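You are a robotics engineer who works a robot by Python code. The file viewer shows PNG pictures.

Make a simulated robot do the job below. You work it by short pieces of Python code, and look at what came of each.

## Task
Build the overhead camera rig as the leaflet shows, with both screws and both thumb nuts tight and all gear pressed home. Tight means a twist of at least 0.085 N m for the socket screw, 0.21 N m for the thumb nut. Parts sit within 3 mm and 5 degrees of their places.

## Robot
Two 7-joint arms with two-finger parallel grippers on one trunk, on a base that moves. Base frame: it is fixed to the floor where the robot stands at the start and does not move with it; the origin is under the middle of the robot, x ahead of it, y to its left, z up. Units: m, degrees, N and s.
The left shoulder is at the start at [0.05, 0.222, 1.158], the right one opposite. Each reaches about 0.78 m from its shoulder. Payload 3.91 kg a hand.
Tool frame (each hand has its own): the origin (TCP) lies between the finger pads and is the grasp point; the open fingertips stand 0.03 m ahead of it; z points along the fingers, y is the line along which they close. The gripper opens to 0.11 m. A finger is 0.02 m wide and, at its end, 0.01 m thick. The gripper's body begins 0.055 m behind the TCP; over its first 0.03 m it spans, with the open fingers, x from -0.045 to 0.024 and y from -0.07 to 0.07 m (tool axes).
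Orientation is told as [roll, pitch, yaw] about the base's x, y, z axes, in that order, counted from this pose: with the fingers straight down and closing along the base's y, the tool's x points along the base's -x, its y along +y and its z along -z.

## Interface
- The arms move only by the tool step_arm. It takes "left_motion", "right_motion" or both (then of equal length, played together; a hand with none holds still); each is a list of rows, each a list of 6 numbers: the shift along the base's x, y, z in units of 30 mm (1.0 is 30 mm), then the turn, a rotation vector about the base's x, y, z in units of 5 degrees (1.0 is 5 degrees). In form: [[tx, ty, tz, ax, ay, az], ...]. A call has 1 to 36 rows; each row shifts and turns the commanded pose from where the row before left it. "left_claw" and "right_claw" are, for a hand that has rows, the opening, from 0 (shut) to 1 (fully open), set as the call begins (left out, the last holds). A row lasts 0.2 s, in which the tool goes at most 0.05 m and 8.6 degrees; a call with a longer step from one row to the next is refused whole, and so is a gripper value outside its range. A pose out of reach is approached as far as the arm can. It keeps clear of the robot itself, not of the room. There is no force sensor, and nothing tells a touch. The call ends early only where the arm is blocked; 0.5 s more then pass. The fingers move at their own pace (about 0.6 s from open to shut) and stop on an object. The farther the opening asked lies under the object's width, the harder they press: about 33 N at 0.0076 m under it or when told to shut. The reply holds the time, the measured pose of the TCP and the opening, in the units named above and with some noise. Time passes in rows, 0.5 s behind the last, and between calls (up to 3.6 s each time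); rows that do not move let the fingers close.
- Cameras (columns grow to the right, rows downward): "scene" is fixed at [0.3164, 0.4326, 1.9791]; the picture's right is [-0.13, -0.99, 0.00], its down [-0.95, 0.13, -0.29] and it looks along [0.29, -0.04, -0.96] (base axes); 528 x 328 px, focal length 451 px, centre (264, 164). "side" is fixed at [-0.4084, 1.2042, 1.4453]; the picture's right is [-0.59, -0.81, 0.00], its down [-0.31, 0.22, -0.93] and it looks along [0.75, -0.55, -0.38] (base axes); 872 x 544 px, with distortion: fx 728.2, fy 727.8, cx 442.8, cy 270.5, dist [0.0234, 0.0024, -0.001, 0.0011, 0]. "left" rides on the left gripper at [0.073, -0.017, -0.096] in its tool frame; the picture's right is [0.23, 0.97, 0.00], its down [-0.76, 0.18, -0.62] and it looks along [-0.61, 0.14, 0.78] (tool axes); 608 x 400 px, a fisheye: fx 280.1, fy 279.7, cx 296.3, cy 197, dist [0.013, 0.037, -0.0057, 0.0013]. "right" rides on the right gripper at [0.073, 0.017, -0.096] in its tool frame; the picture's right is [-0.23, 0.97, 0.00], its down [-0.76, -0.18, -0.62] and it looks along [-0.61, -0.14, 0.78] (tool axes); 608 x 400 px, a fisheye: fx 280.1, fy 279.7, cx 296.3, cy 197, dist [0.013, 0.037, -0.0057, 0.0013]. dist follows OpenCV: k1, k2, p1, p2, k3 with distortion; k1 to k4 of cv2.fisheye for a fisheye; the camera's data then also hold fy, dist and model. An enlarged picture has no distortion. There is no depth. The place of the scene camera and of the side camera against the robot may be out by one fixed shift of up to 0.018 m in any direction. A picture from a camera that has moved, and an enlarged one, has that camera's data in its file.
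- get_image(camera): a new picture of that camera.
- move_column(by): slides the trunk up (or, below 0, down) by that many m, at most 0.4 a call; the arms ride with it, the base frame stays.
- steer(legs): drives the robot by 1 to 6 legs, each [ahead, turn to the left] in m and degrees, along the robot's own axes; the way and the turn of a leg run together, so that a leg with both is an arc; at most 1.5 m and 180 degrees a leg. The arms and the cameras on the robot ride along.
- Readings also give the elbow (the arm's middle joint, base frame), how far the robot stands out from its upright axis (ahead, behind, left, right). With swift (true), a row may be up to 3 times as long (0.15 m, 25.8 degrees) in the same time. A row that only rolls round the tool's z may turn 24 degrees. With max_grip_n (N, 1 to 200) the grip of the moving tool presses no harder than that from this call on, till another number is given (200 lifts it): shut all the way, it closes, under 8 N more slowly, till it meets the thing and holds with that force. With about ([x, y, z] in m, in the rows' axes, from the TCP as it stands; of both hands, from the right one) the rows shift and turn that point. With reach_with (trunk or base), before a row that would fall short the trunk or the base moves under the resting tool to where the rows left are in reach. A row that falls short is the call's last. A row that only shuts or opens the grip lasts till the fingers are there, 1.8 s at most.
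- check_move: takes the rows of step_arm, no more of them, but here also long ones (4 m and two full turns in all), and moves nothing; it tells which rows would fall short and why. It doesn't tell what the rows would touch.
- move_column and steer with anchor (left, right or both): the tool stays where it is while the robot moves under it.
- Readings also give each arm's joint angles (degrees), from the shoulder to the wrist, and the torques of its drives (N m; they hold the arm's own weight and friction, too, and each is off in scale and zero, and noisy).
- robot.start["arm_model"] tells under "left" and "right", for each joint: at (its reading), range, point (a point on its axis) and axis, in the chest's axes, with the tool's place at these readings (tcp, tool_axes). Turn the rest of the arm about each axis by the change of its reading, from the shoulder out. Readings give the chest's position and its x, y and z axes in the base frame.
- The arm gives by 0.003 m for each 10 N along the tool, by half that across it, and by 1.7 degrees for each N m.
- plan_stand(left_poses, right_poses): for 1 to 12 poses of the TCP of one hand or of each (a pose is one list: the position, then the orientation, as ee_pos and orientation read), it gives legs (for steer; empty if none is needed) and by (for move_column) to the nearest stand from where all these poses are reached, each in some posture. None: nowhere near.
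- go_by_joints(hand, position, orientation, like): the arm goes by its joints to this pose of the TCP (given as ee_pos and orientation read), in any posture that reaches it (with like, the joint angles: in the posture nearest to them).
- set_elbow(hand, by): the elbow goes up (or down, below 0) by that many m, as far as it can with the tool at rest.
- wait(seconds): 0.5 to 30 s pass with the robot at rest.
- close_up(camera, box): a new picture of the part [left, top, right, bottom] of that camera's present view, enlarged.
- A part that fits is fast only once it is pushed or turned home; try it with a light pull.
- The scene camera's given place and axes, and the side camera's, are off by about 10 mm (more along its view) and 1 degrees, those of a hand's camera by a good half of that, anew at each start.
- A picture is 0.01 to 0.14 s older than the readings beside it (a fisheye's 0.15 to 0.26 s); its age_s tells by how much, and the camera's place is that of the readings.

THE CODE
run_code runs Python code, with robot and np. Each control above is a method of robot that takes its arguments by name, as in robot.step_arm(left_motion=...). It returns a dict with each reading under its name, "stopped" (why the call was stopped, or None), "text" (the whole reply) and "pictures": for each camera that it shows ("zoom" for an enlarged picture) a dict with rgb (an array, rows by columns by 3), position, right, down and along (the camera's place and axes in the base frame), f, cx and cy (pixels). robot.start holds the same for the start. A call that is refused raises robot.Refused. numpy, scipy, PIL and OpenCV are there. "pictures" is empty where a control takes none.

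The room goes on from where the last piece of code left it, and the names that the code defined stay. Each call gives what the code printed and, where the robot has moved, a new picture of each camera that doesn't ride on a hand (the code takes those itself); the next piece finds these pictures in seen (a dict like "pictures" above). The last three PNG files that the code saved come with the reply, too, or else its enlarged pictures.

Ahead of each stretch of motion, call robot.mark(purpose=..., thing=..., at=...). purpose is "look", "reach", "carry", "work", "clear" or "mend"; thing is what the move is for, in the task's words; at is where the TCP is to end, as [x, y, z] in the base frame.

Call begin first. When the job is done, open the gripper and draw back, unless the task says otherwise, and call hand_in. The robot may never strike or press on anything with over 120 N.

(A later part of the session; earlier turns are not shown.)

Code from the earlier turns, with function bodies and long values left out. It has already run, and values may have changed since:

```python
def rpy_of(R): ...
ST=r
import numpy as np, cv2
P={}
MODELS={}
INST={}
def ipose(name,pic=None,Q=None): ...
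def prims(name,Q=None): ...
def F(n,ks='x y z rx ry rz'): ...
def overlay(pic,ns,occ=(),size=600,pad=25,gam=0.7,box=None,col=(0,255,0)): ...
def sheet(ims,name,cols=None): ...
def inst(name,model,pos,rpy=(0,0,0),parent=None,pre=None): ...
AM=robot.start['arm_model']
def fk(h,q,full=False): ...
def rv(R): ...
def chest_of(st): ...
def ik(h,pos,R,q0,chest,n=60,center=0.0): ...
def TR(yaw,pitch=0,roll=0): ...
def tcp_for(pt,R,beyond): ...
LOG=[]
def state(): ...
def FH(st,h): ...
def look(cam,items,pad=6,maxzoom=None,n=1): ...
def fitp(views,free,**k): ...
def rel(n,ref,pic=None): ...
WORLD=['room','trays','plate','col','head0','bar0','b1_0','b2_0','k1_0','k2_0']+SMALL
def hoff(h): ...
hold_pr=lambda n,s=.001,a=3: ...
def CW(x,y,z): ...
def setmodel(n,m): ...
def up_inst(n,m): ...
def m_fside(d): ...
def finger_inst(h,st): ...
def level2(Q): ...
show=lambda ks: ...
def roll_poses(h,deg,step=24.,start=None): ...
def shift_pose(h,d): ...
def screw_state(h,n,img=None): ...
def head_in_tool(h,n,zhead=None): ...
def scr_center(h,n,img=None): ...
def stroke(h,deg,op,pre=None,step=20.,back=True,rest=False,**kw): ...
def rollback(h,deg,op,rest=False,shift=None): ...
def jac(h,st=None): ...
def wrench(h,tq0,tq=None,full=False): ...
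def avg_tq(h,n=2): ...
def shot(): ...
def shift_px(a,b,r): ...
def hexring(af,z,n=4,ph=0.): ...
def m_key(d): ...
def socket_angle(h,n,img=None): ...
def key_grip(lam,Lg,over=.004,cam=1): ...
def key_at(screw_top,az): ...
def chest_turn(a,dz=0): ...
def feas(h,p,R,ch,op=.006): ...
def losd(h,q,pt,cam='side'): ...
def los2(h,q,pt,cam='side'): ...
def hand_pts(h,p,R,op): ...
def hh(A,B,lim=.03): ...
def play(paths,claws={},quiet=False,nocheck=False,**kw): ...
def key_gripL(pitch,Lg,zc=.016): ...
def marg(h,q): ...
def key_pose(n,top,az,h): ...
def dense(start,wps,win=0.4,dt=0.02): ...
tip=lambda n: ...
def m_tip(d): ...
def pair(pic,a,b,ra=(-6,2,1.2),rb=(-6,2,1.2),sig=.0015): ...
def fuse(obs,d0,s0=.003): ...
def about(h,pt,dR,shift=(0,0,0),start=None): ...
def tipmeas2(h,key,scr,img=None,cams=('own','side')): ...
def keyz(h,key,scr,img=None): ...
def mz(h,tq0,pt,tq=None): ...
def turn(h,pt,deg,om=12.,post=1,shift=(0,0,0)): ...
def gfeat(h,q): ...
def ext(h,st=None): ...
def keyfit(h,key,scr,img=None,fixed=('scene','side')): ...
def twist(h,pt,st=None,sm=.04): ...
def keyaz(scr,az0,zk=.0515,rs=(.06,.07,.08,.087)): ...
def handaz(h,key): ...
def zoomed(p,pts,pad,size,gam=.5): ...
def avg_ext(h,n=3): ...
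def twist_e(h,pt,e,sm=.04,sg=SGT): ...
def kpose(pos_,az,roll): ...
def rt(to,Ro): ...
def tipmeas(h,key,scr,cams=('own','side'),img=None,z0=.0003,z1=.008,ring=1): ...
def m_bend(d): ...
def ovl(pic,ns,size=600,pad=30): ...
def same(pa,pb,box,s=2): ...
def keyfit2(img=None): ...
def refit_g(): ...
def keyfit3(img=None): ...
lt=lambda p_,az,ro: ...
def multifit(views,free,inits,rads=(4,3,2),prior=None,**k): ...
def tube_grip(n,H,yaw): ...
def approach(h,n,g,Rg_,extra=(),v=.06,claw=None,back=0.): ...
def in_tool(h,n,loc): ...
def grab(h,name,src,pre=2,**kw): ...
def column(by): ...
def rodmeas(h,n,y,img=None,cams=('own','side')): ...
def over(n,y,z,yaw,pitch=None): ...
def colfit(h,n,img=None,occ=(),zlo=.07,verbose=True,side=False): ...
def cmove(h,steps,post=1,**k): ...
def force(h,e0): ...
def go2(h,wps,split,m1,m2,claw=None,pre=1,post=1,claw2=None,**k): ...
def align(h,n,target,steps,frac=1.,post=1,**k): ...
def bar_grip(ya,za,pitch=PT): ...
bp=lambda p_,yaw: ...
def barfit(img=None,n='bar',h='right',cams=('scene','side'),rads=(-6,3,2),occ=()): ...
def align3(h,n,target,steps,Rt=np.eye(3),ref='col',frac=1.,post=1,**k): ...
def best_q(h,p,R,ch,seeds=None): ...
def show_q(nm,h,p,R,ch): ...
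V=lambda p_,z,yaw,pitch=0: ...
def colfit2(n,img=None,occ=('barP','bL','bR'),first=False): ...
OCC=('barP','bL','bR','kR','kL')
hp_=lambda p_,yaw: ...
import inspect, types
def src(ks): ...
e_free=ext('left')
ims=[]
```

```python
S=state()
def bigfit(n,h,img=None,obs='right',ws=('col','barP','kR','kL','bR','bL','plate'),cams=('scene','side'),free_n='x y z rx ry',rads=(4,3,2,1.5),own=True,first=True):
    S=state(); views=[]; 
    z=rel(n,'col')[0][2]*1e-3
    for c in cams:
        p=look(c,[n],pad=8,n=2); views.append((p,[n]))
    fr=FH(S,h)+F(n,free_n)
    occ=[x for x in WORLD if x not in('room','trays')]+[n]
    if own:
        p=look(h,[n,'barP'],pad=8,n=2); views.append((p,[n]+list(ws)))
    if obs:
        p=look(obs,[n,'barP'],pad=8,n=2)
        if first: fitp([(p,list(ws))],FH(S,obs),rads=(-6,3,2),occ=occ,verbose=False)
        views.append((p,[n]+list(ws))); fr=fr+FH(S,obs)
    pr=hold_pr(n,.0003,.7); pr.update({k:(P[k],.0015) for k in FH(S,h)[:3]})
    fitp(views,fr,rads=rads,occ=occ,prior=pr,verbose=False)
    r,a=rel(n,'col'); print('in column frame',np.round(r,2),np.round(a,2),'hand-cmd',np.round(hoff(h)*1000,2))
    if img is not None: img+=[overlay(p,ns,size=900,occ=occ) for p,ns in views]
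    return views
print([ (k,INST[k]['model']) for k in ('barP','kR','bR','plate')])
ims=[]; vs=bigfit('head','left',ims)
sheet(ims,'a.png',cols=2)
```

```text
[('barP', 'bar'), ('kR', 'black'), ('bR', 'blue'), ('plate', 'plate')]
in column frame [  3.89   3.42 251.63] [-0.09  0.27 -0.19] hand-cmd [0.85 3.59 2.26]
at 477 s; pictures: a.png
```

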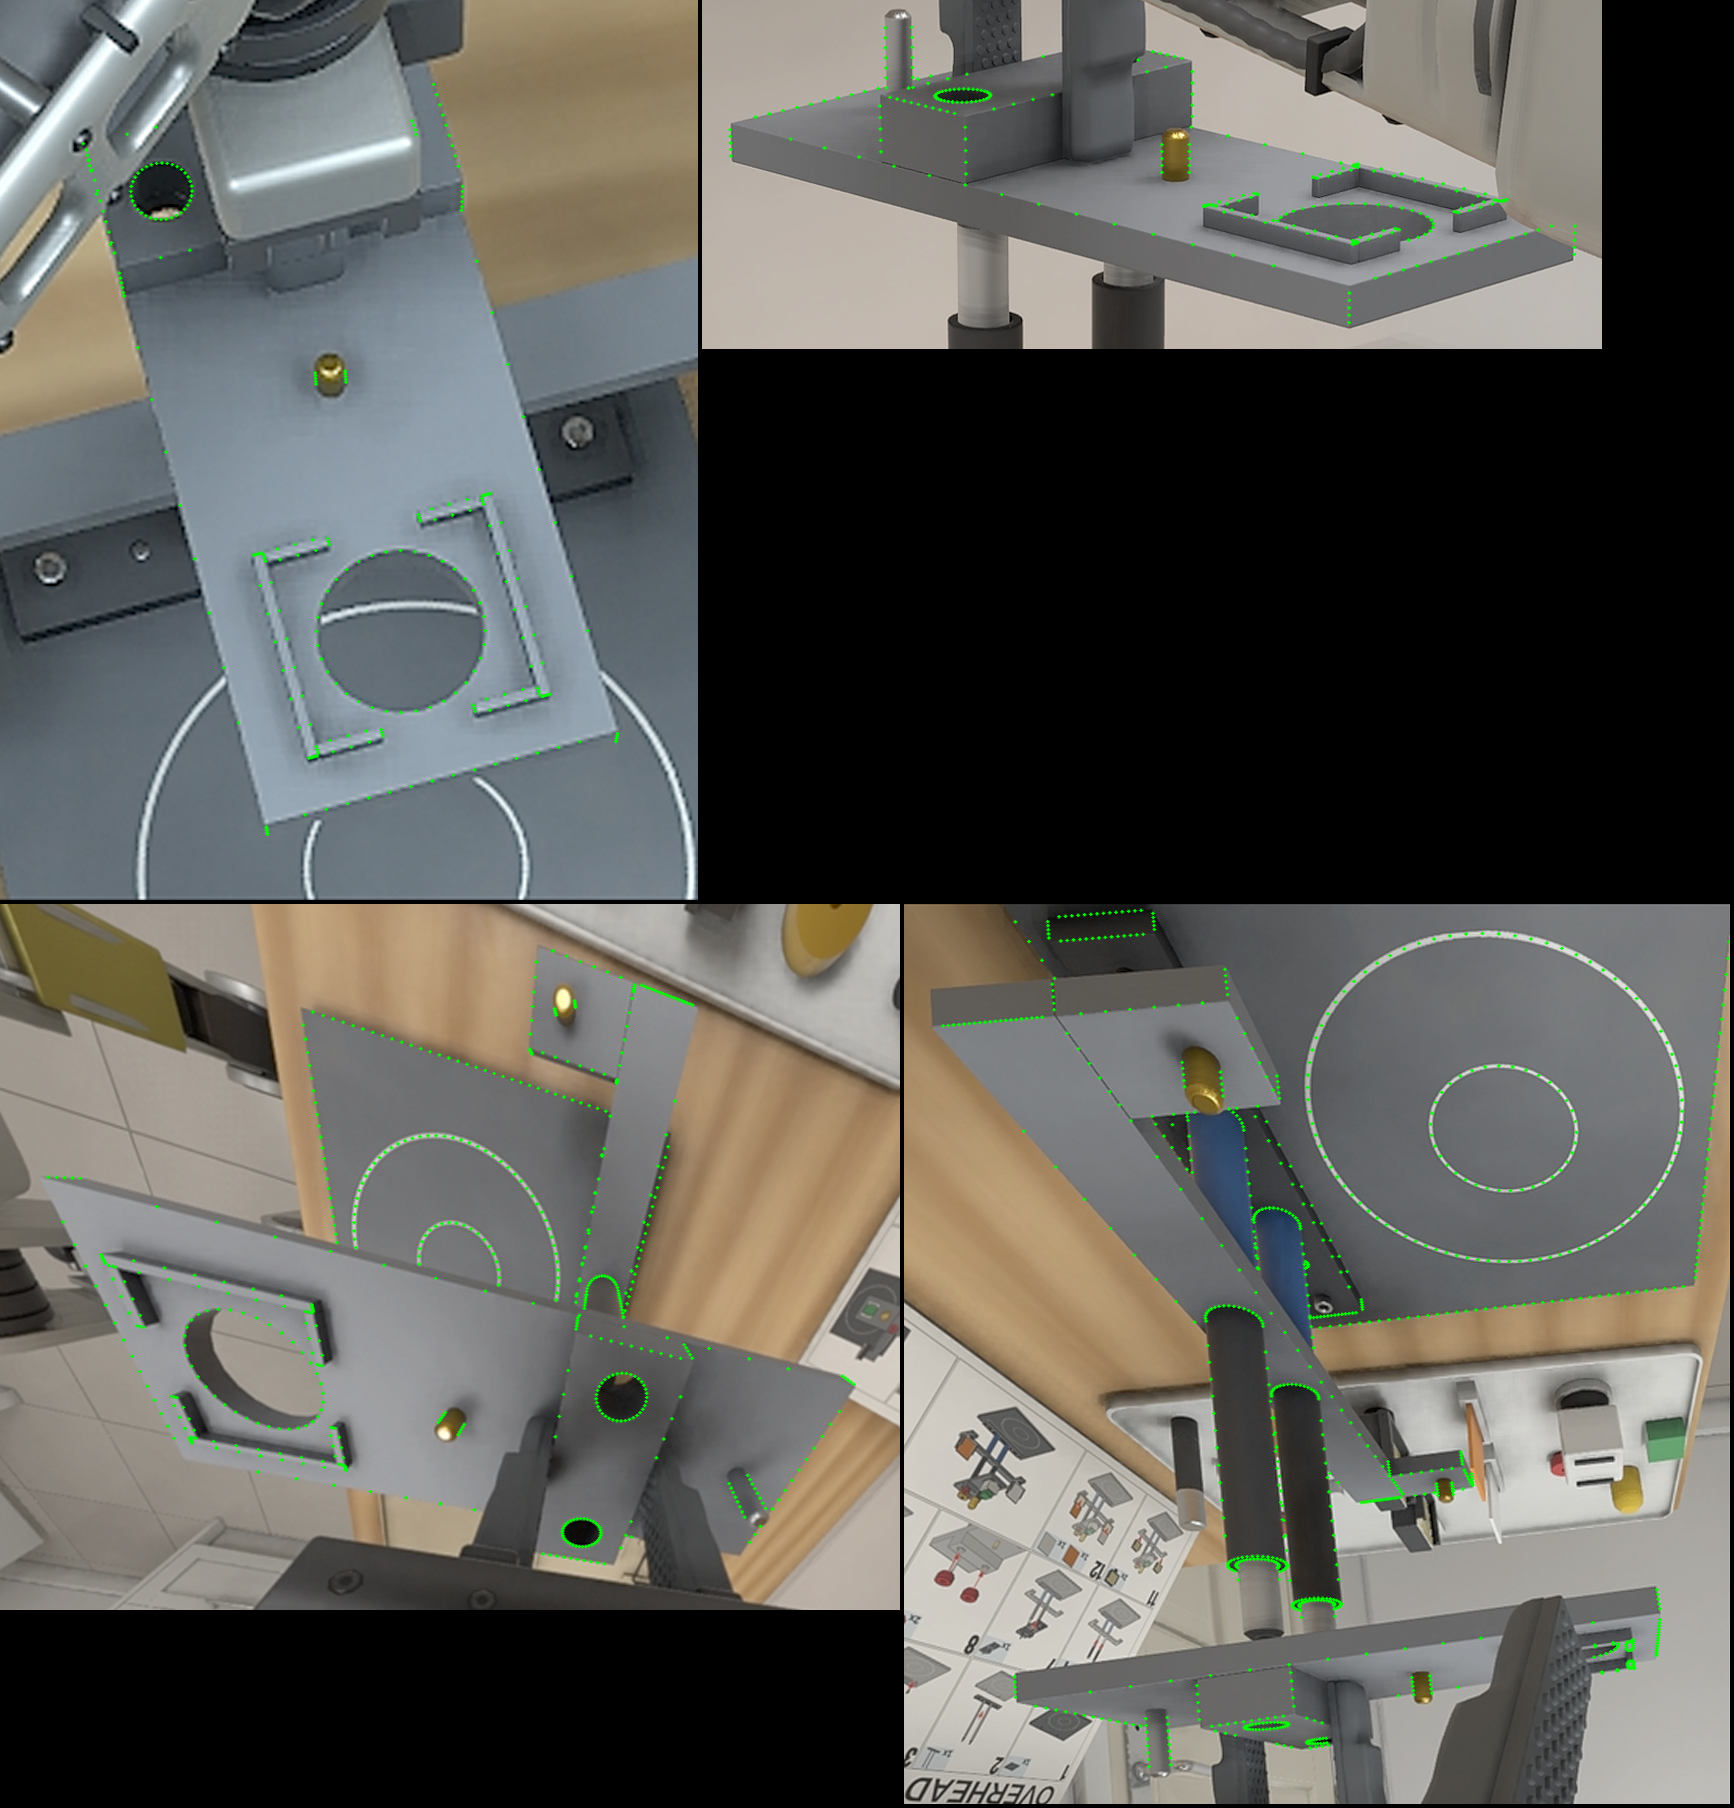

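```python
def m_rods(d): return [('cyl',0,s*.03,.0075,.219,.247,'s',14) for s in(1,-1)]
MODELS['rods']=m_rods
inst('rods','rods',ipose('col')[0],pre=ipose('col')[1])
pts=[CW(0,y,z) for y in(.04,-.04) for z in(.2,.26)]
ps=look('side',pts,pad=8,n=3); pr_=look('right',pts,pad=8,n=3)
fitp([(ps,['rods']),(pr_,['rods'])],F('rods','x y'),rads=(6,3,2),occ=('head',),verbose=True)
print(rel('rods','col'))
sheet([overlay(p,['rods','head','kR','kL'],size=800,occ=('head',),box=(0,0,p['rgb'].shape[1],p['rgb'].shape[0])) for p in(ps,pr_)],'a.png')
```

```text
rods.x=683.20(0.04) rods.y=401.45(0.07)
   side/rods n=27/27 mad=0.35 right/rods n=26/39 mad=0.24
(array([ 0.0532, -0.0055,  0.    ]), array([0., 0., 0.]))
at 477 s; pictures: a.png
```

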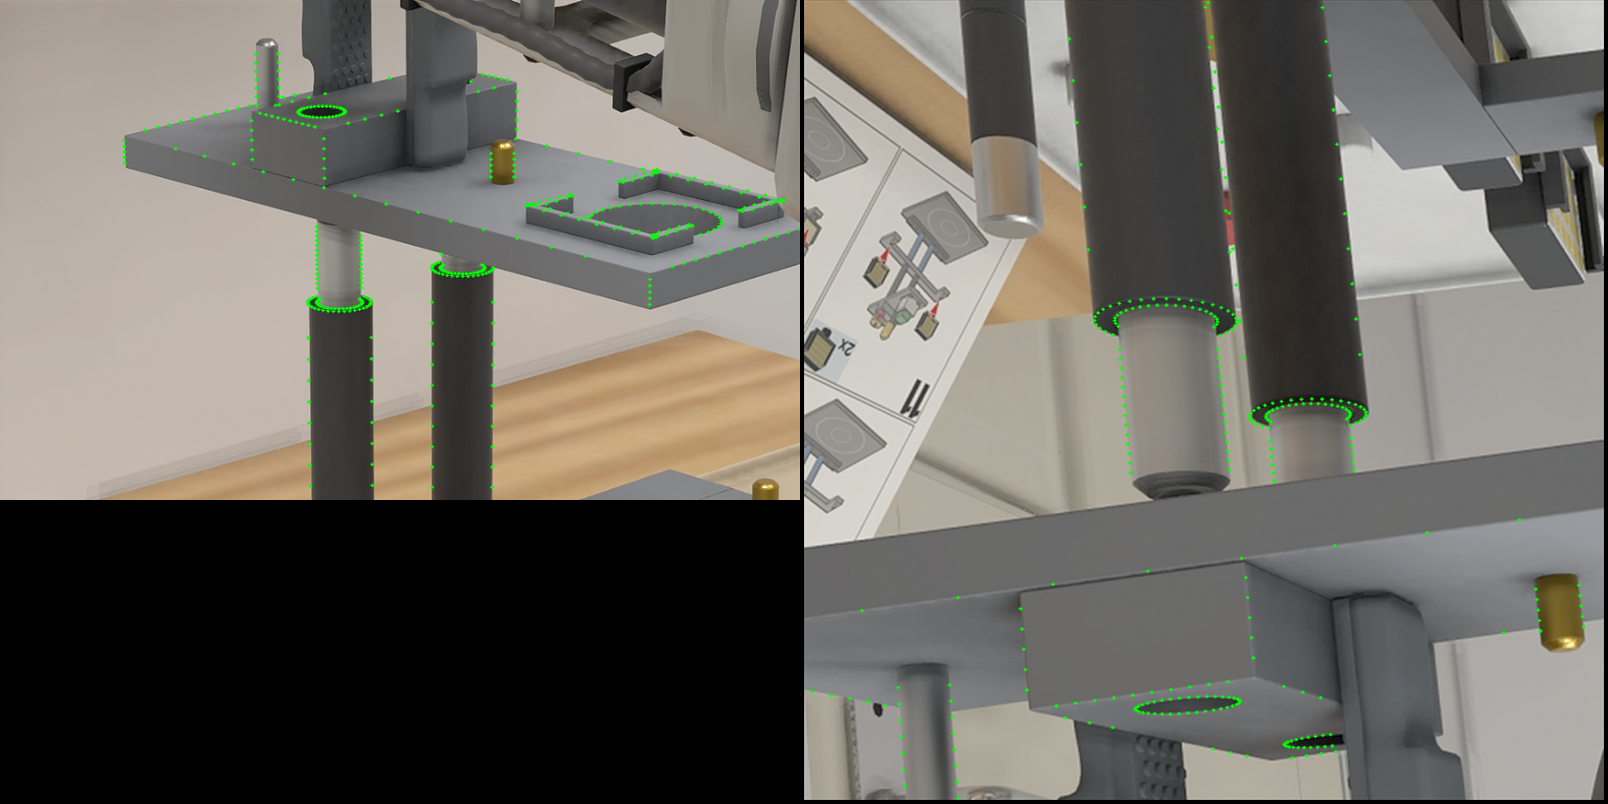

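```python
align3('left','head',(0,0),[(251.0,.012)],post=2)
print(force('left',e_free))
ims=[]; vs=bigfit('head','left',ims,first=True)
sheet([ims[1],ims[3]],'a.png',cols=2)
```

```text
t=478.6 left [0.6825, 0.3995, 1.1244] [0.0, 0.3, -81.9] op=0.0354 q=[97.2, 1.7, -85.1, 52.8, 92.5, -98.6, -36.9] tq=[16.69, 0.48, 4.81, -0.52, 0.11, -0.07, -0.08] chest=[0.1486, 0.3353, 1.2342]
   meas-cmd mm [0.27 2.2  1.38] deg [ 0.12  0.16 -0.05]
[ 0.   0.2 -0.8]
in column frame [  0.68  -0.27 250.45] [ 0.37 -0.04 -0.22] hand-cmd [1.55 3.12 1.72]
at 479 s; pictures: scene, side, a.png
```

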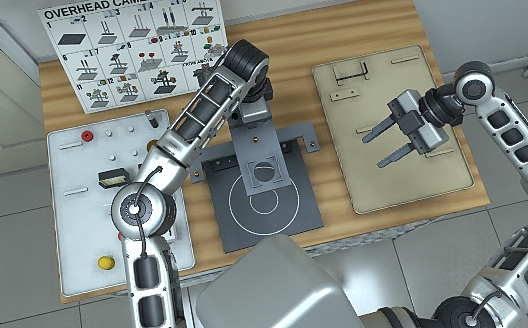

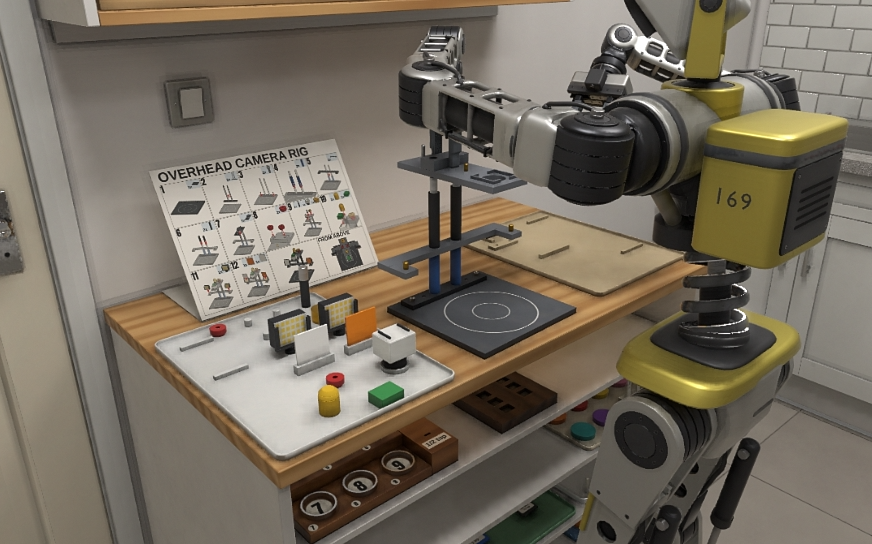

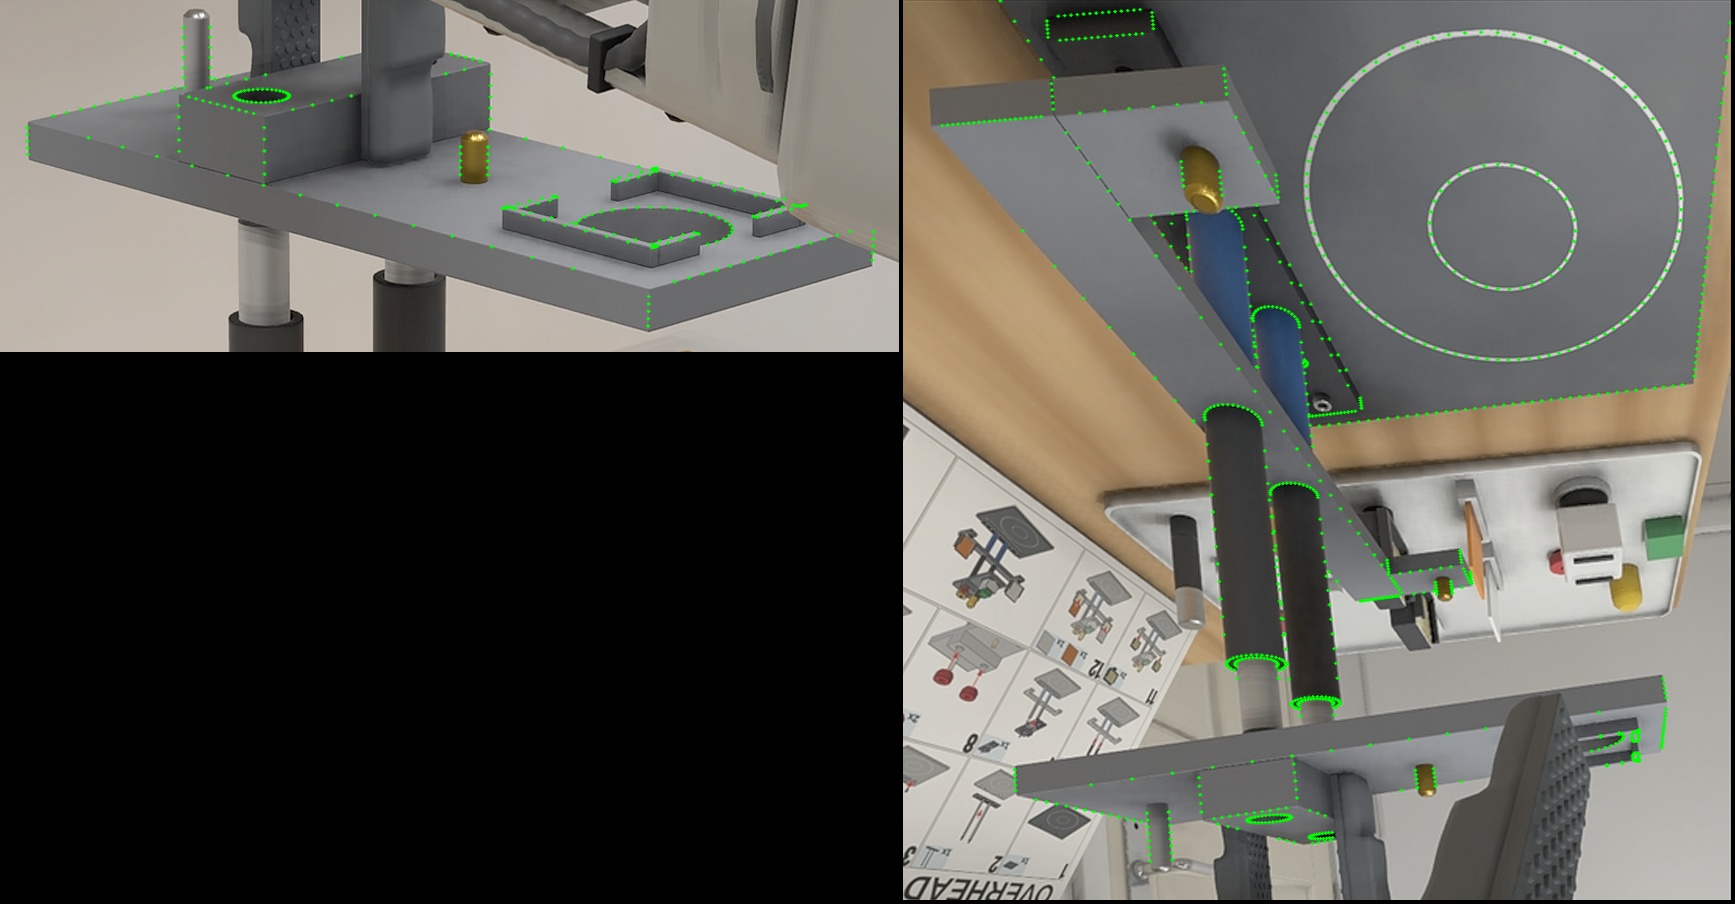

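```python
align3('left','head',(0,0),[(243.0,.012)],post=2,frac=.5)
print(force('left',e_free))
ims=[]; vs=bigfit('head','left',ims,first=True)
sheet([ims[1]],'a.png',cols=2)
```

```text
t=480.3 left [0.6835, 0.3987, 1.1163] [0.0, 0.3, -81.9] op=0.0354 q=[96.4, 2.0, -85.3, 53.5, 92.0, -98.0, -36.6] tq=[16.65, -0.58, 5.02, -0.6, 0.09, -0.03, -0.09] chest=[0.1486, 0.3352, 1.2342]
   meas-cmd mm [1.98 1.09 0.73] deg [ 0.3   0.16 -0.16]
[ 0.2 -0.1 -0.7]
in column frame [  0.2   -0.24 242.96] [ 0.4  -0.03 -0.18] hand-cmd [1.84 2.76 1.67]
at 480 s; pictures: scene, side, a.png
```

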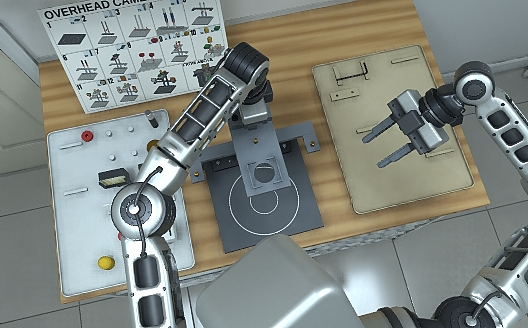

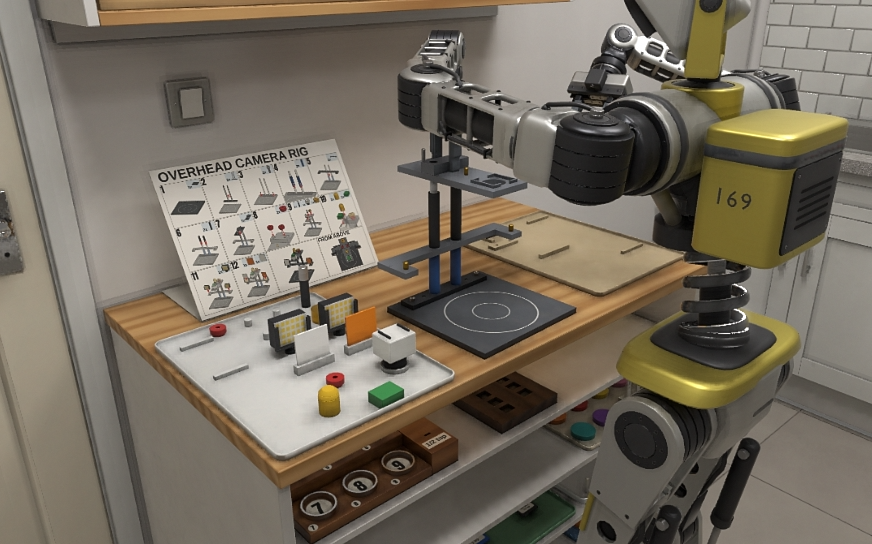

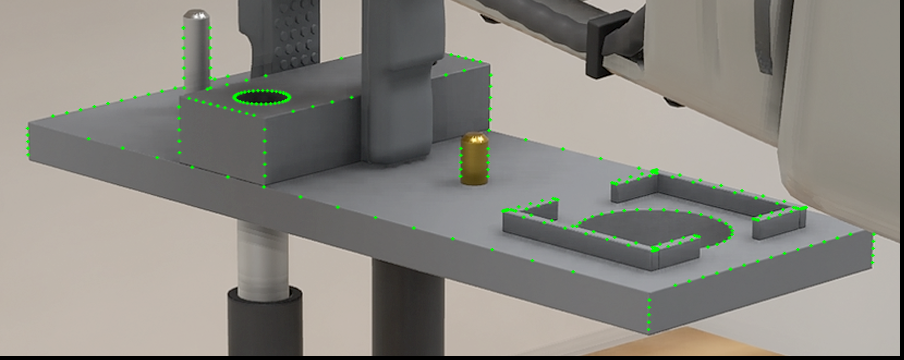

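```python
align3('left','head',(0,0),[(222,.03),(215.5,.015)],post=2,frac=.5)
print(force('left',e_free))
ims=[]; vs=bigfit('head','left',ims,first=True)
sheet([ims[1],ims[3]],'a.png',cols=2)
```

```text
t=482.4 left [0.6836, 0.3997, 1.0905] [0.0, -0.3, -82.0] op=0.0354 q=[93.5, 3.1, -85.8, 55.8, 90.5, -95.5, -35.6] tq=[16.5, -0.7, 4.79, -0.14, 0.27, -0.13, -0.07] chest=[0.1486, 0.3352, 1.2342]
   meas-cmd mm [2.32 1.74 2.38] deg [-0.09  0.09 -0.35]
[-0.8 -0.2 -1.5]
in column frame [ -0.52   0.1  217.  ] [-0.01 -0.05 -0.13] hand-cmd [1.24 2.93 3.25]
at 482 s; pictures: scene, side, a.png
```

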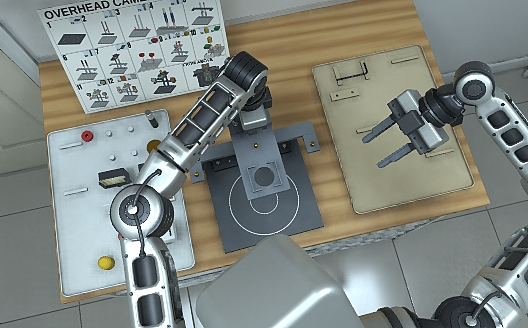

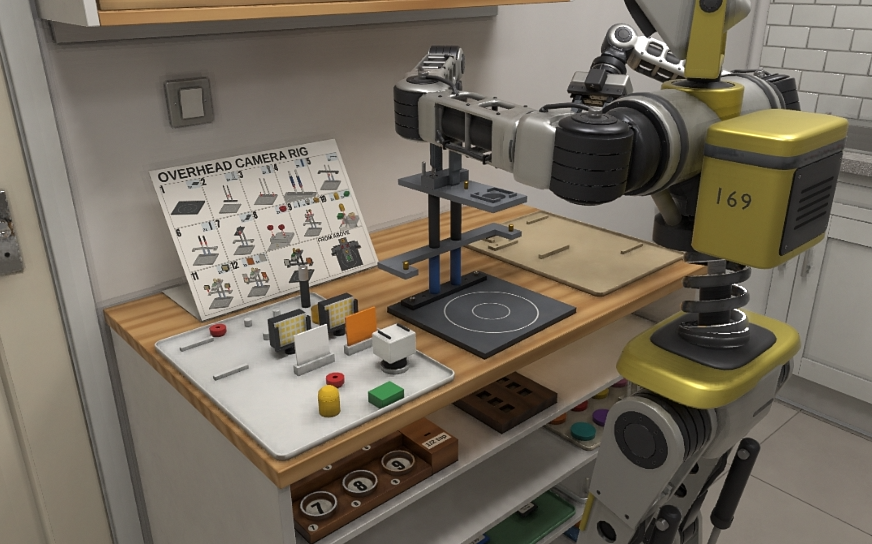

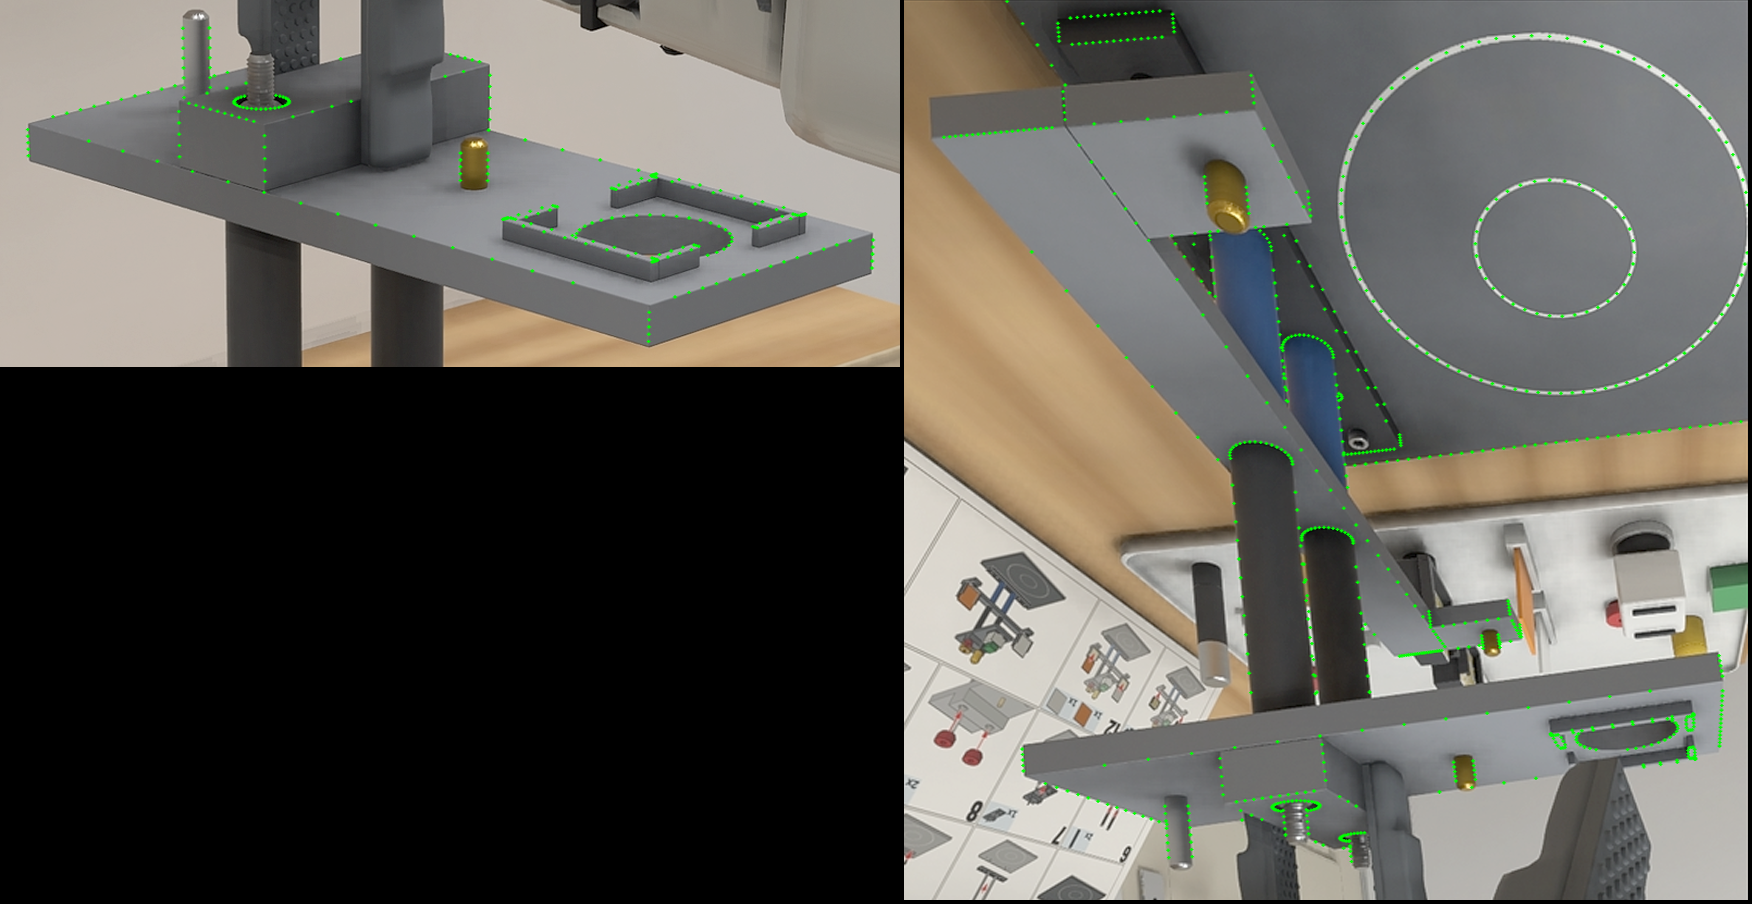

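```python
inst('headP','head',(0,0,.217),parent='col')
if 'headP' not in WORLD: WORLD.append('headP')
print(INST['n2_0']['model'],{k:round(float(v)*1000,1) for k,v in P.items() if k.startswith(INST['n2_0']['model']+':')})
for n in('n2_0','n1_0','room','trays'):
    print(n,np.round(ipose(n)[0],4),np.round(np.degrees(rv(ipose(n)[1])),2))
    for pr in prims(n)[:14]: print('   ',[np.round(x,4).tolist() if not isinstance(x,str) else x for x in pr])
print(AM['left']['range']); print({k:v for k,v in ST.items() if 'stand' in k or 'out' in k})
ims=[]
for n in('n2_0','n1_0'):
    for c in('side','scene'):
        p=look(c,[n],pad=10,n=3); ims.append(overlay(p,[n],size=420)); ims.append(zoomed(p,[n],25,420,gam=.8))
sheet(ims,'a.png',cols=4)
```

```text
nut {'nut:r': 14.5, 'nut:ri': 4.2, 'nut:H': 13.9, 'nut:z0': 3.9, 'nut:rb': 11.8}
n2_0 [0.5121 0.7454 0.8225] [ 0.    0.   -3.27]
    ['cyl', 0, 0, 0.0145, 0.0039, 0.0139, '']
    ['circ', 0, 0, 0.0139, 0.0042, 20]
    ['line', [0.0145, 0.0039, 0.0139], [0.0106, 0.0106, 0.0139], 4]
    ['line', [0.0106, 0.0106, 0.0139], [0.0039, 0.0145, 0.0139], 4]
    ['line', [0.0039, 0.0145, 0.0139], [-0.0039, 0.0145, 0.0139], 4]
    ['line', [-0.0039, 0.0145, 0.0139], [-0.0106, 0.0106, 0.0139], 4]
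    ['line', [-0.0106, 0.0106, 0.0139], [-0.0145, 0.0039, 0.0139], 4]
    ['line', [-0.0145, 0.0039, 0.0139], [-0.0145, -0.0039, 0.0139], 4]
    ['line', [-0.0145, -0.0039, 0.0139], [-0.0106, -0.0106, 0.0139], 4]
    ['line', [-0.0106, -0.0106, 0.0139], [-0.0039, -0.0145, 0.0139], 4]
    ['line', [-0.0039, -0.0145, 0.0139], [0.0039, -0.0145, 0.0139], 4]
    ['line', [0.0039, -0.0145, 0.0139], [0.0106, -0.0106, 0.0139], 4]
    ['line', [0.0106, -0.0106, 0.0139], [0.0145, -0.0039, 0.0139], 4]
    ['line', [0.0145, -0.0039, 0.0139], [0.0145, 0.0039, 0.0139], 4]
n1_0 [0.7933 0.8344 0.8223] [ 0.    0.   -4.41]
    ['cyl', 0, 0, 0.0145, 0.0039, 0.0139, '']
    ['circ', 0, 0, 0.0139, 0.0042, 20]
    ['line', [0.0145, 0.0039, 0.0139], [0.0106, 0.0106, 0.0139], 4]
    ['line', [0.0106, 0.0106, 0.0139], [0.0039, 0.0145, 0.0139], 4]
    ['line', [0.0039, 0.0145, 0.0139], [-0.0039, 0.0145, 0.0139], 4]
    ['line', [-0.0039, 0.0145, 0.0139], [-0.0106, 0.0106, 0.0139], 4]
    ['line', [-0.0106, 0.0106, 0.0139], [-0.0145, 0.0039, 0.0139], 4]
    ['line', [-0.0145, 0.0039, 0.0139], [-0.0145, -0.0039, 0.0139], 4]
    ['line', [-0.0145, -0.0039, 0.0139], [-0.0106, -0.0106, 0.0139], 4]
    ['line', [-0.0106, -0.0106, 0.0139], [-0.0039, -0.0145, 0.0139], 4]
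    ['line', [-0.0039, -0.0145, 0.0139], [0.0039, -0.0145, 0.0139], 4]
    ['line', [0.0039, -0.0145, 0.0139], [0.0106, -0.0106, 0.0139], 4]
    ['line', [0.0106, -0.0106, 0.0139], [0.0145, -0.0039, 0.0139], 4]
    ['line', [0.0145, -0.0039, 0.0139], [0.0145, 0.0039, 0.0139], 4]
room [0.4555 0.0455 0.    ] [0.   0.   5.71]
    ['box', 0, 0.68, -0.25, 0.868, 0.7766, 0.8166]
    ['box', 0.39, 0.68, -0.26, 0.88, 1.35, 2.0]
    ['box', 0.68, 0.8, -1, 2, 0, 2.5]
    ['box', 0.47, 0.68, 0.42, 0.8, 0.8166, 0.9]
    ['box', 0.51, 0.68, 0.42, 0.8, 0.9, 1.08]
trays [0.4555 0.0455 0.    ] [0.   0.   5.71]
    ['box', 0.01, 0.47, 0.52, 0.85, 0.8174, 0.8224]
    ['box', 0.04, 0.49, -0.225, 0.125, 0.8174, 0.8224]
    ['box', 0.372, 0.394, 0.0, 0.078, 0.8224, 0.8304]
    ['box', 0.415, 0.475, -0.052, -0.04, 0.8224, 0.8299]
    ['box', 0.415, 0.475, 0.039, 0.051, 0.8224, 0.8299]
    ['box', 0.186, 0.204, 0.648, 0.724, 0.8224, 0.8384]
    ['box', 0.186, 0.204, 0.548, 0.624, 0.8224, 0.8384]
[[-66.0, 170.0], [-23.0, 147.0], [-147.0, 147.0], [2.0, 144.0], [-164.0, 164.0], [-115.0, 115.0], [-172.0, 172.0]]
{"left joints allow a turn about the tool's z of": [130.0, -200.0], 'stands out': [0.594, 0.293, 0.293, 0.556]}
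at 482 s; pictures: a.png
```

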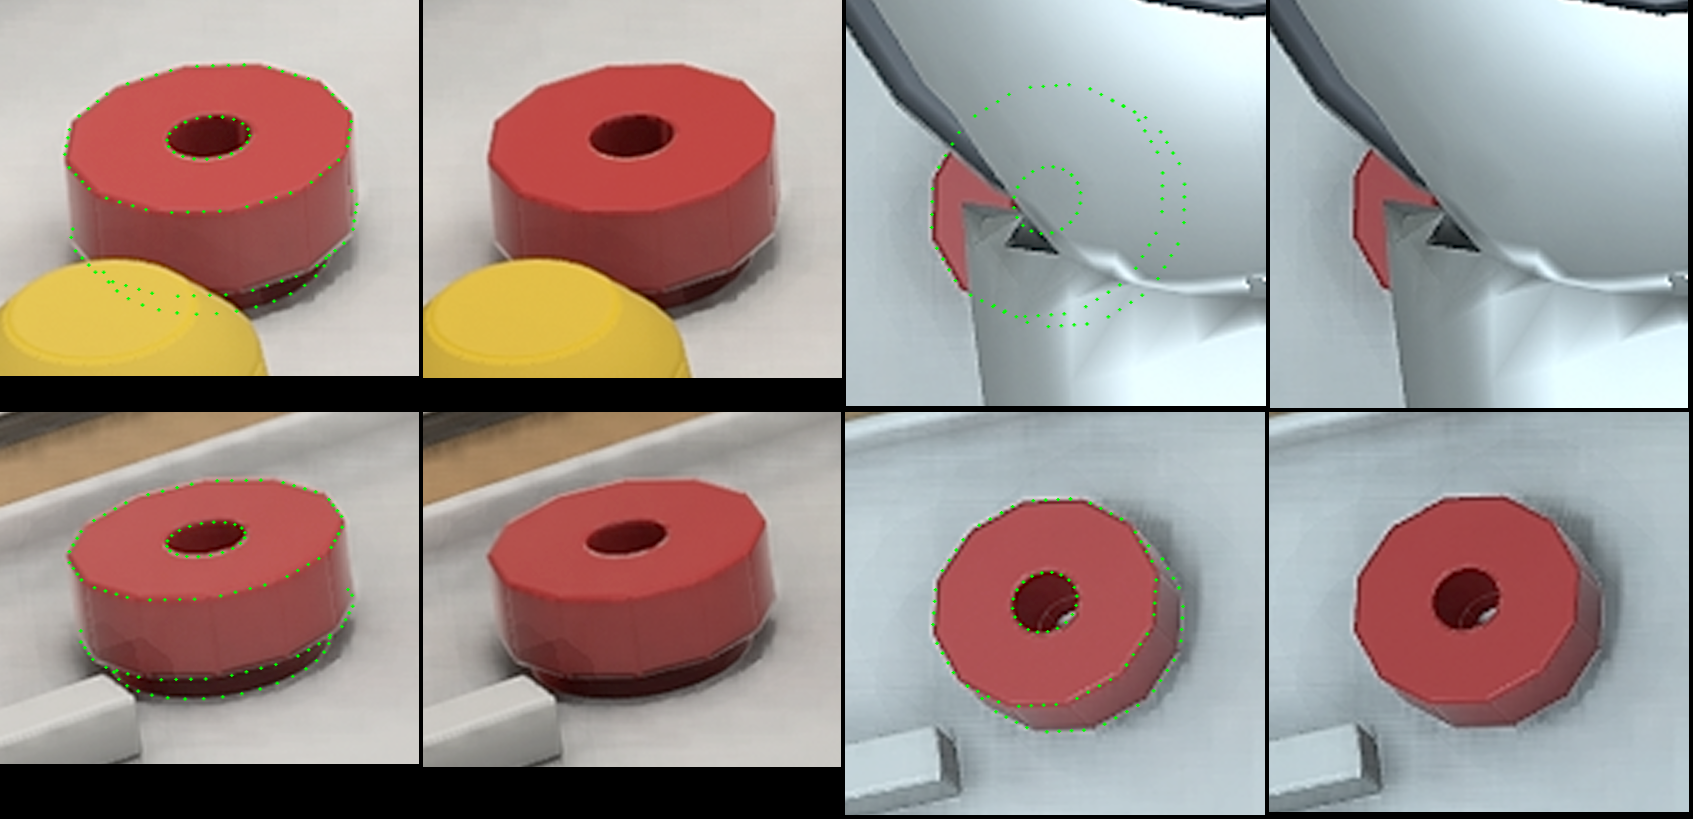

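```python
ch=chest_of(ST)
tn,Rn=ipose('n2_0'); yn=np.degrees(rv(Rn))[2]
for k in range(-2,5):
    R=TR(yn+30*k); show_q('n2 %d'%(yn+30*k),'left',tn+[0,0,.033],R,ch)
for y in(-.03,.03):
  for z in(.305,.282):
    for yaw in(110,):
        q,e,er,pts=ik('left',CW(0,y,z),TR(yaw),[93,3,-86,56,90,-95,150],ch,n=80); print(y,z,np.round(q),round(e,4),round(er,2))
t1,R1=ipose('n1_0'); y1=np.degrees(rv(R1))[2]
for k in(0,1,2):
  for pitch in(15,20,25,30):
    R=TR(y1+30*k,pitch); show_q('n1 %d %d'%(y1+30*k,pitch),'left',tcp_for(t1+[0,0,.005],R,.03),R,ch)
print(np.round(TR(0,20),3))
```

```text
n2 -63      48 [ 60  66 -87  94  75 -67 -39] elbow [0.27 0.84 1.16]
   n2 -33      47 [ 58  65 -85  94  75 -67  -9] elbow [0.26 0.84 1.16]
   n2 -3       46 [ 56  65 -82  94  74 -68  21] elbow [0.26 0.84 1.16]
   n2 26       46 [ 55  65 -81  94  74 -69  51] elbow [0.26 0.84 1.16]
   n2 56       46 [ 54  65 -80  94  73 -69  81] elbow [0.26 0.84 1.15]
   n2 86       45 [ 53  65 -78  94  73 -69 110] elbow [0.26 0.84 1.15]
   n2 116      44 [ 52  65 -76  94  72 -70 140] elbow [0.26 0.83 1.15]
-0.03 0.305 [ 98.  -4. -84.  45.  92. -99. 154.] 0.0 0.0
-0.03 0.282 [ 96.  -3. -85.  47.  91. -97. 154.] 0.0 0.0
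0.03 0.305 [  97.    8.  -84.   59.   93. -100.  155.] 0.0 0.0
0.03 0.282 [ 95.   9. -85.  60.  91. -98. 155.] 0.0 0.0
   n1 -4 15   ---
   n1 -4 20   ---
   n1 -4 25   ---
   n1 -4 30   ---
   n1 25 15   ---
   n1 25 20   ---
   n1 25 25   ---
   n1 25 30   ---
   n1 55 15   ---
   n1 55 20   ---
   n1 55 25   ---
   n1 55 30   ---
[[-0.94   0.     0.342]
 [ 0.     1.     0.   ]
 [-0.342  0.    -0.94 ]]
at 482 s; pictures: none, as the robot has not moved
```

```python
T_,Rt_,pts,axs=fk('left',ST['left_joint angles'],True); c,C=ch
W_=pts@C.T+c; print(np.round(W_,3), np.round(C@T_+c,3))
print('upper',np.linalg.norm(W_[3]-W_[1]),'fore',np.linalg.norm(W_[5]-W_[3]),'hand',np.linalg.norm(C@T_+c-W_[5]))
for a in(0,-15,-25,-35,-45):
  for dz in(0,-.08,-.16):
    chh=chest_turn(a,dz); out=[]
    for k in(1,2):
      for pitch in(0,5,10,15,20,25,30,35,40):
        R=TR(y1+30*k,pitch); b=best_q('left',tcp_for(t1+[0,0,.005],R,.03),R,chh,seeds=([55,30,-70,50,50,-70,0],[60,10,-80,30,80,-70,0]))
        if b is not None and b[1][3]>15: out.append((round(y1+30*k),pitch,np.round(b[1]).astype(int).tolist())); break
    print(a,dz,out)
```

```text
[[0.18  0.498 1.234]
 [0.173 0.562 1.234]
 [0.261 0.577 1.24 ]
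 [0.469 0.592 1.254]
 [0.547 0.539 1.263]
 [0.682 0.398 1.282]
 [0.682 0.398 1.227]] [0.681 0.398 1.092]
upper 0.2982893852528601 fore 0.2886452540465858 hand 0.19000010121229133
0 0 []
0 -0.08 [(26, 30, [69, 24, -47, 20, 46, -53, 13]), (56, 40, [69, 17, -53, 19, 20, -56, 62])]
0 -0.16 [(26, 30, [77, 33, -65, 35, 59, -62, 21]), (56, 35, [79, 23, -72, 28, 44, -67, 59])]
-15 0 [(26, 25, [56, 46, -61, 29, 68, -48, 17]), (56, 30, [59, 40, -67, 26, 49, -53, 62])]
-15 -0.08 [(26, 15, [70, 40, -44, 15, 53, -68, 5]), (56, 20, [70, 43, -66, 27, 59, -68, 50])]
-15 -0.16 [(26, 15, [78, 49, -64, 30, 68, -77, 14]), (56, 15, [81, 42, -66, 21, 61, -79, 42])]
-25 0 [(26, 15, [54, 52, -47, 17, 70, -58, 5]), (56, 20, [54, 54, -63, 29, 67, -57, 52])]
-25 -0.08 [(26, 10, [65, 58, -61, 24, 76, -72, 8]), (56, 10, [68, 54, -61, 18, 69, -73, 38])]
-25 -0.16 [(26, 10, [74, 64, -63, 34, 74, -81, 12]), (56, 10, [76, 61, -64, 31, 68, -84, 43])]
-35 0 [(26, 15, [37, 73, -61, 34, 98, -51, 11]), (56, 15, [42, 69, -62, 31, 85, -57, 47])]
-35 -0.08 [(26, 5, [54, 67, -38, 18, 69, -78, 1]), (56, 5, [57, 65, -39, 15, 64, -78, 30])]
-35 -0.16 [(26, 5, [68, 76, -60, 31, 79, -85, 7]), (56, 5, [69, 75, -60, 30, 76, -86, 38])]
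-45 0 [(26, 10, [13, 76, -41, 22, 112, -56, -2]), (56, 10, [22, 74, -52, 20, 106, -58, 32])]
-45 -0.08 [(26, 5, [41, 86, -75, 27, 120, -67, 0]), (56, 5, [41, 84, -72, 26, 114, -69, 32])]
-45 -0.16 [(26, 5, [53, 94, -69, 36, 105, -77, 6]), (56, 5, [51, 93, -66, 35, 100, -79, 37])]
at 482 s; pictures: none, as the robot has not moved
```

```python
pl_=robot.get_image(camera='left')['pictures']['left']; pr_=robot.get_image(camera='right')['pictures']['right']
sheet([cv2.resize(pl_['rgb'],None,fx=1.5,fy=1.5),cv2.resize(pr_['rgb'],None,fx=1.5,fy=1.5)],'a.png')
print(robot.start['text'][:3000])
print([ (i,l.get('text','')[:600]) for i,l in enumerate(LOG) if isinstance(l,dict) and 'scanner' in l.get('text','')][:3])
```

```text
t: 0.0
left_ee_pos: [0.2576, 0.3425, 1.1543]
left_orientation: [-0.1, -0.1, 0.1]
left_opening: 0.1099
left_joint angles: [24.5, 120.1, 2.4, 125.7, 129.3, -95.5, 31.7]
left_joint torques: [3.02, 6.74, 3.77, -3.62, 0.1, 0.01, -0.07]
left_elbow: [0.0084, 0.478, 1.3053]
right_ee_pos: [0.3396, 0.0322, 1.1669]
right_orientation: [0.0, -0.1, 0.0]
right_opening: 0.1096
right_joint angles: [110.4, 7.6, -74.0, 92.6, -68.0, 106.7, -88.9]
right_joint torques: [10.93, 1.75, 5.17, -1.78, 0.04, -0.09, 0.0]
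right_elbow: [0.327, -0.2435, 1.2671]
trunk travel left (down, up): [-0.4, 0.082]
robot x, y, heading: [-0.0013, 0.0005, -0.1]
stands out: [0.397, 0.293, 0.554, 0.3]
chest position: [0.0005, 0.0002, 1.1573]
chest axes: [[1.0, 0.0, 0.0], [0.0, 1.0, 0.0], [0.0, 0.0, 1.0]]
[(1, 't: 14.8\nleft_ee_pos: [0.2225, 0.76, 1.2191]\nleft_orientation: [-0.1, -0.1, 27.0]\nleft_opening: 0.1099\nleft_joint angles: [24.5, 120.0, 2.5, 125.6, 129.3, -95.6, 31.7]\nleft_joint torques: [2.81, 6.86, 3.79, -3.59, 0.07, 0.0, -0.04]\nleft_elbow: [-0.0651, 0.7661, 1.3665]\nright_ee_pos: [0.4364, 0.5181, 1.2322]\nright_orientation: [0.0, 0.1, 27.0]\nright_opening: 0.1096\nright_joint angles: [110.4, 7.6, -73.9, 92.6, -67.9, 106.8, -88.8]\nright_joint torques: [11.09, 1.8, 5.21, -1.99, 0.04, -0.07, -0.01]\nright_elbow: [0.5495, 0.2681, 1.3322]\ntrunk travel left (down, up): [-0.464, 0.018]\nrobot x, y, head'), (2, 't: 18.2\nleft_ee_pos: [0.3651, 0.7065, 1.2189]\nleft_orientation: [0.0, -0.2, 6.6]\nleft_opening: 0.1099\nleft_joint angles: [24.3, 120.1, 2.6, 125.6, 129.3, -95.5, 31.7]\nleft_joint torques: [2.77, 6.88, 3.56, -3.63, 0.08, 0.02, -0.05]\nleft_elbow: [0.0993, 0.8138, 1.368]\nright_ee_pos: [0.4815, 0.4057, 1.2329]\nright_orientation: [0.0, 0.0, 6.5]\nright_opening: 0.1096\nright_joint angles: [110.4, 7.7, -73.9, 92.6, -68.0, 106.8, -88.8]\nright_joint torques: [11.0, 2.01, 5.03, -1.72, 0.03, -0.06, 0.01]\nright_elbow: [0.5009, 0.1297, 1.3319]\ntrunk travel left (down, up): [-0.464, 0.018]\nrobot x, y, heading')]
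at 482 s; pictures: a.png
```

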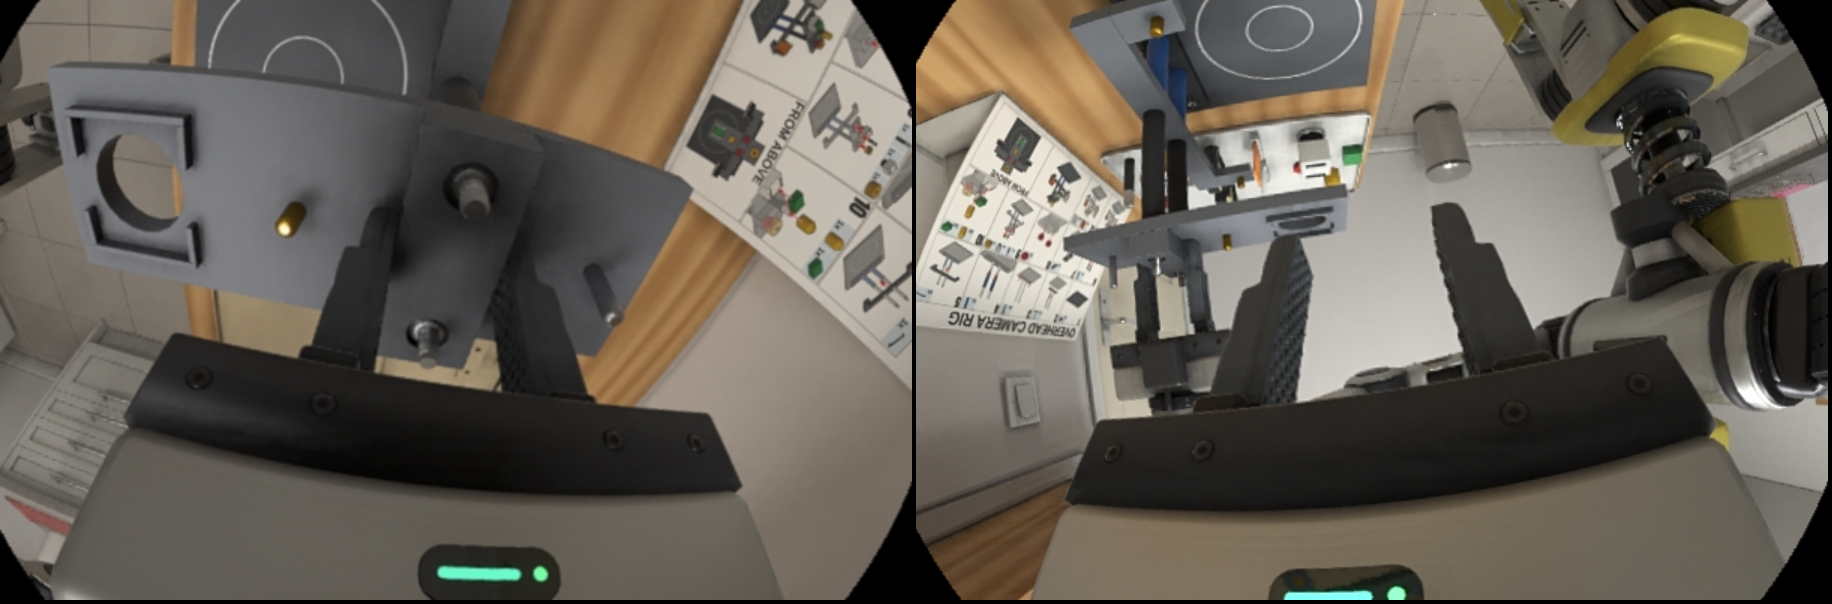

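```python
for l in LOG[1:3]: print([x for x in l['text'].split('\n') if 'scanner' in x or 'robot x' in x or 'stands' in x])
print([x for x in LOG[-1]['text'].split('\n') if 'robot x' in x or 'travel' in x])
def PL(p,R): return [float(x) for x in p]+[float(x) for x in rpy_of(R)]
poses=[PL(t1+[0,0,.033],TR(y1+30)),PL(CW(0,.03,.3),TR(20))]
r=robot.plan_stand(left_poses=poses); print(r['text'])
poses+=[PL(ipose('mic0')[0]+[0,0,.08],TR(8)),PL(CW(.06,0,.265),TR(8)),PL(CW(-.046,-.144,.18),TR(8)),PL(CW(-.125,0,.29),TR(8)),PL(ipose('batt0')[0]+[0,0,.035],TR(8))]
r=robot.plan_stand(left_poses=poses); print(r['text'])
```

```text
['robot x, y, heading: [0.1485, 0.3384, 26.9]', 'stands out: [0.397, 0.293, 0.554, 0.3]', "stopped in leg 3: the robot was blocked (the scanner: something stands in the base's way); the commanded pose is now the measured one"]
['robot x, y, heading: [0.1507, 0.3324, 6.2]', 'stands out: [0.397, 0.293, 0.554, 0.3]', "stopped in leg 2: the robot was blocked (the scanner: something stands in the base's way); the commanded pose is now the measured one"]
['trunk travel left (down, up): [-0.474, 0.009]', 'robot x, y, heading: [0.1507, 0.3324, 6.2]']
legs: None
by: None
legs: None
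by: None
at 482 s; pictures: scene, side
```

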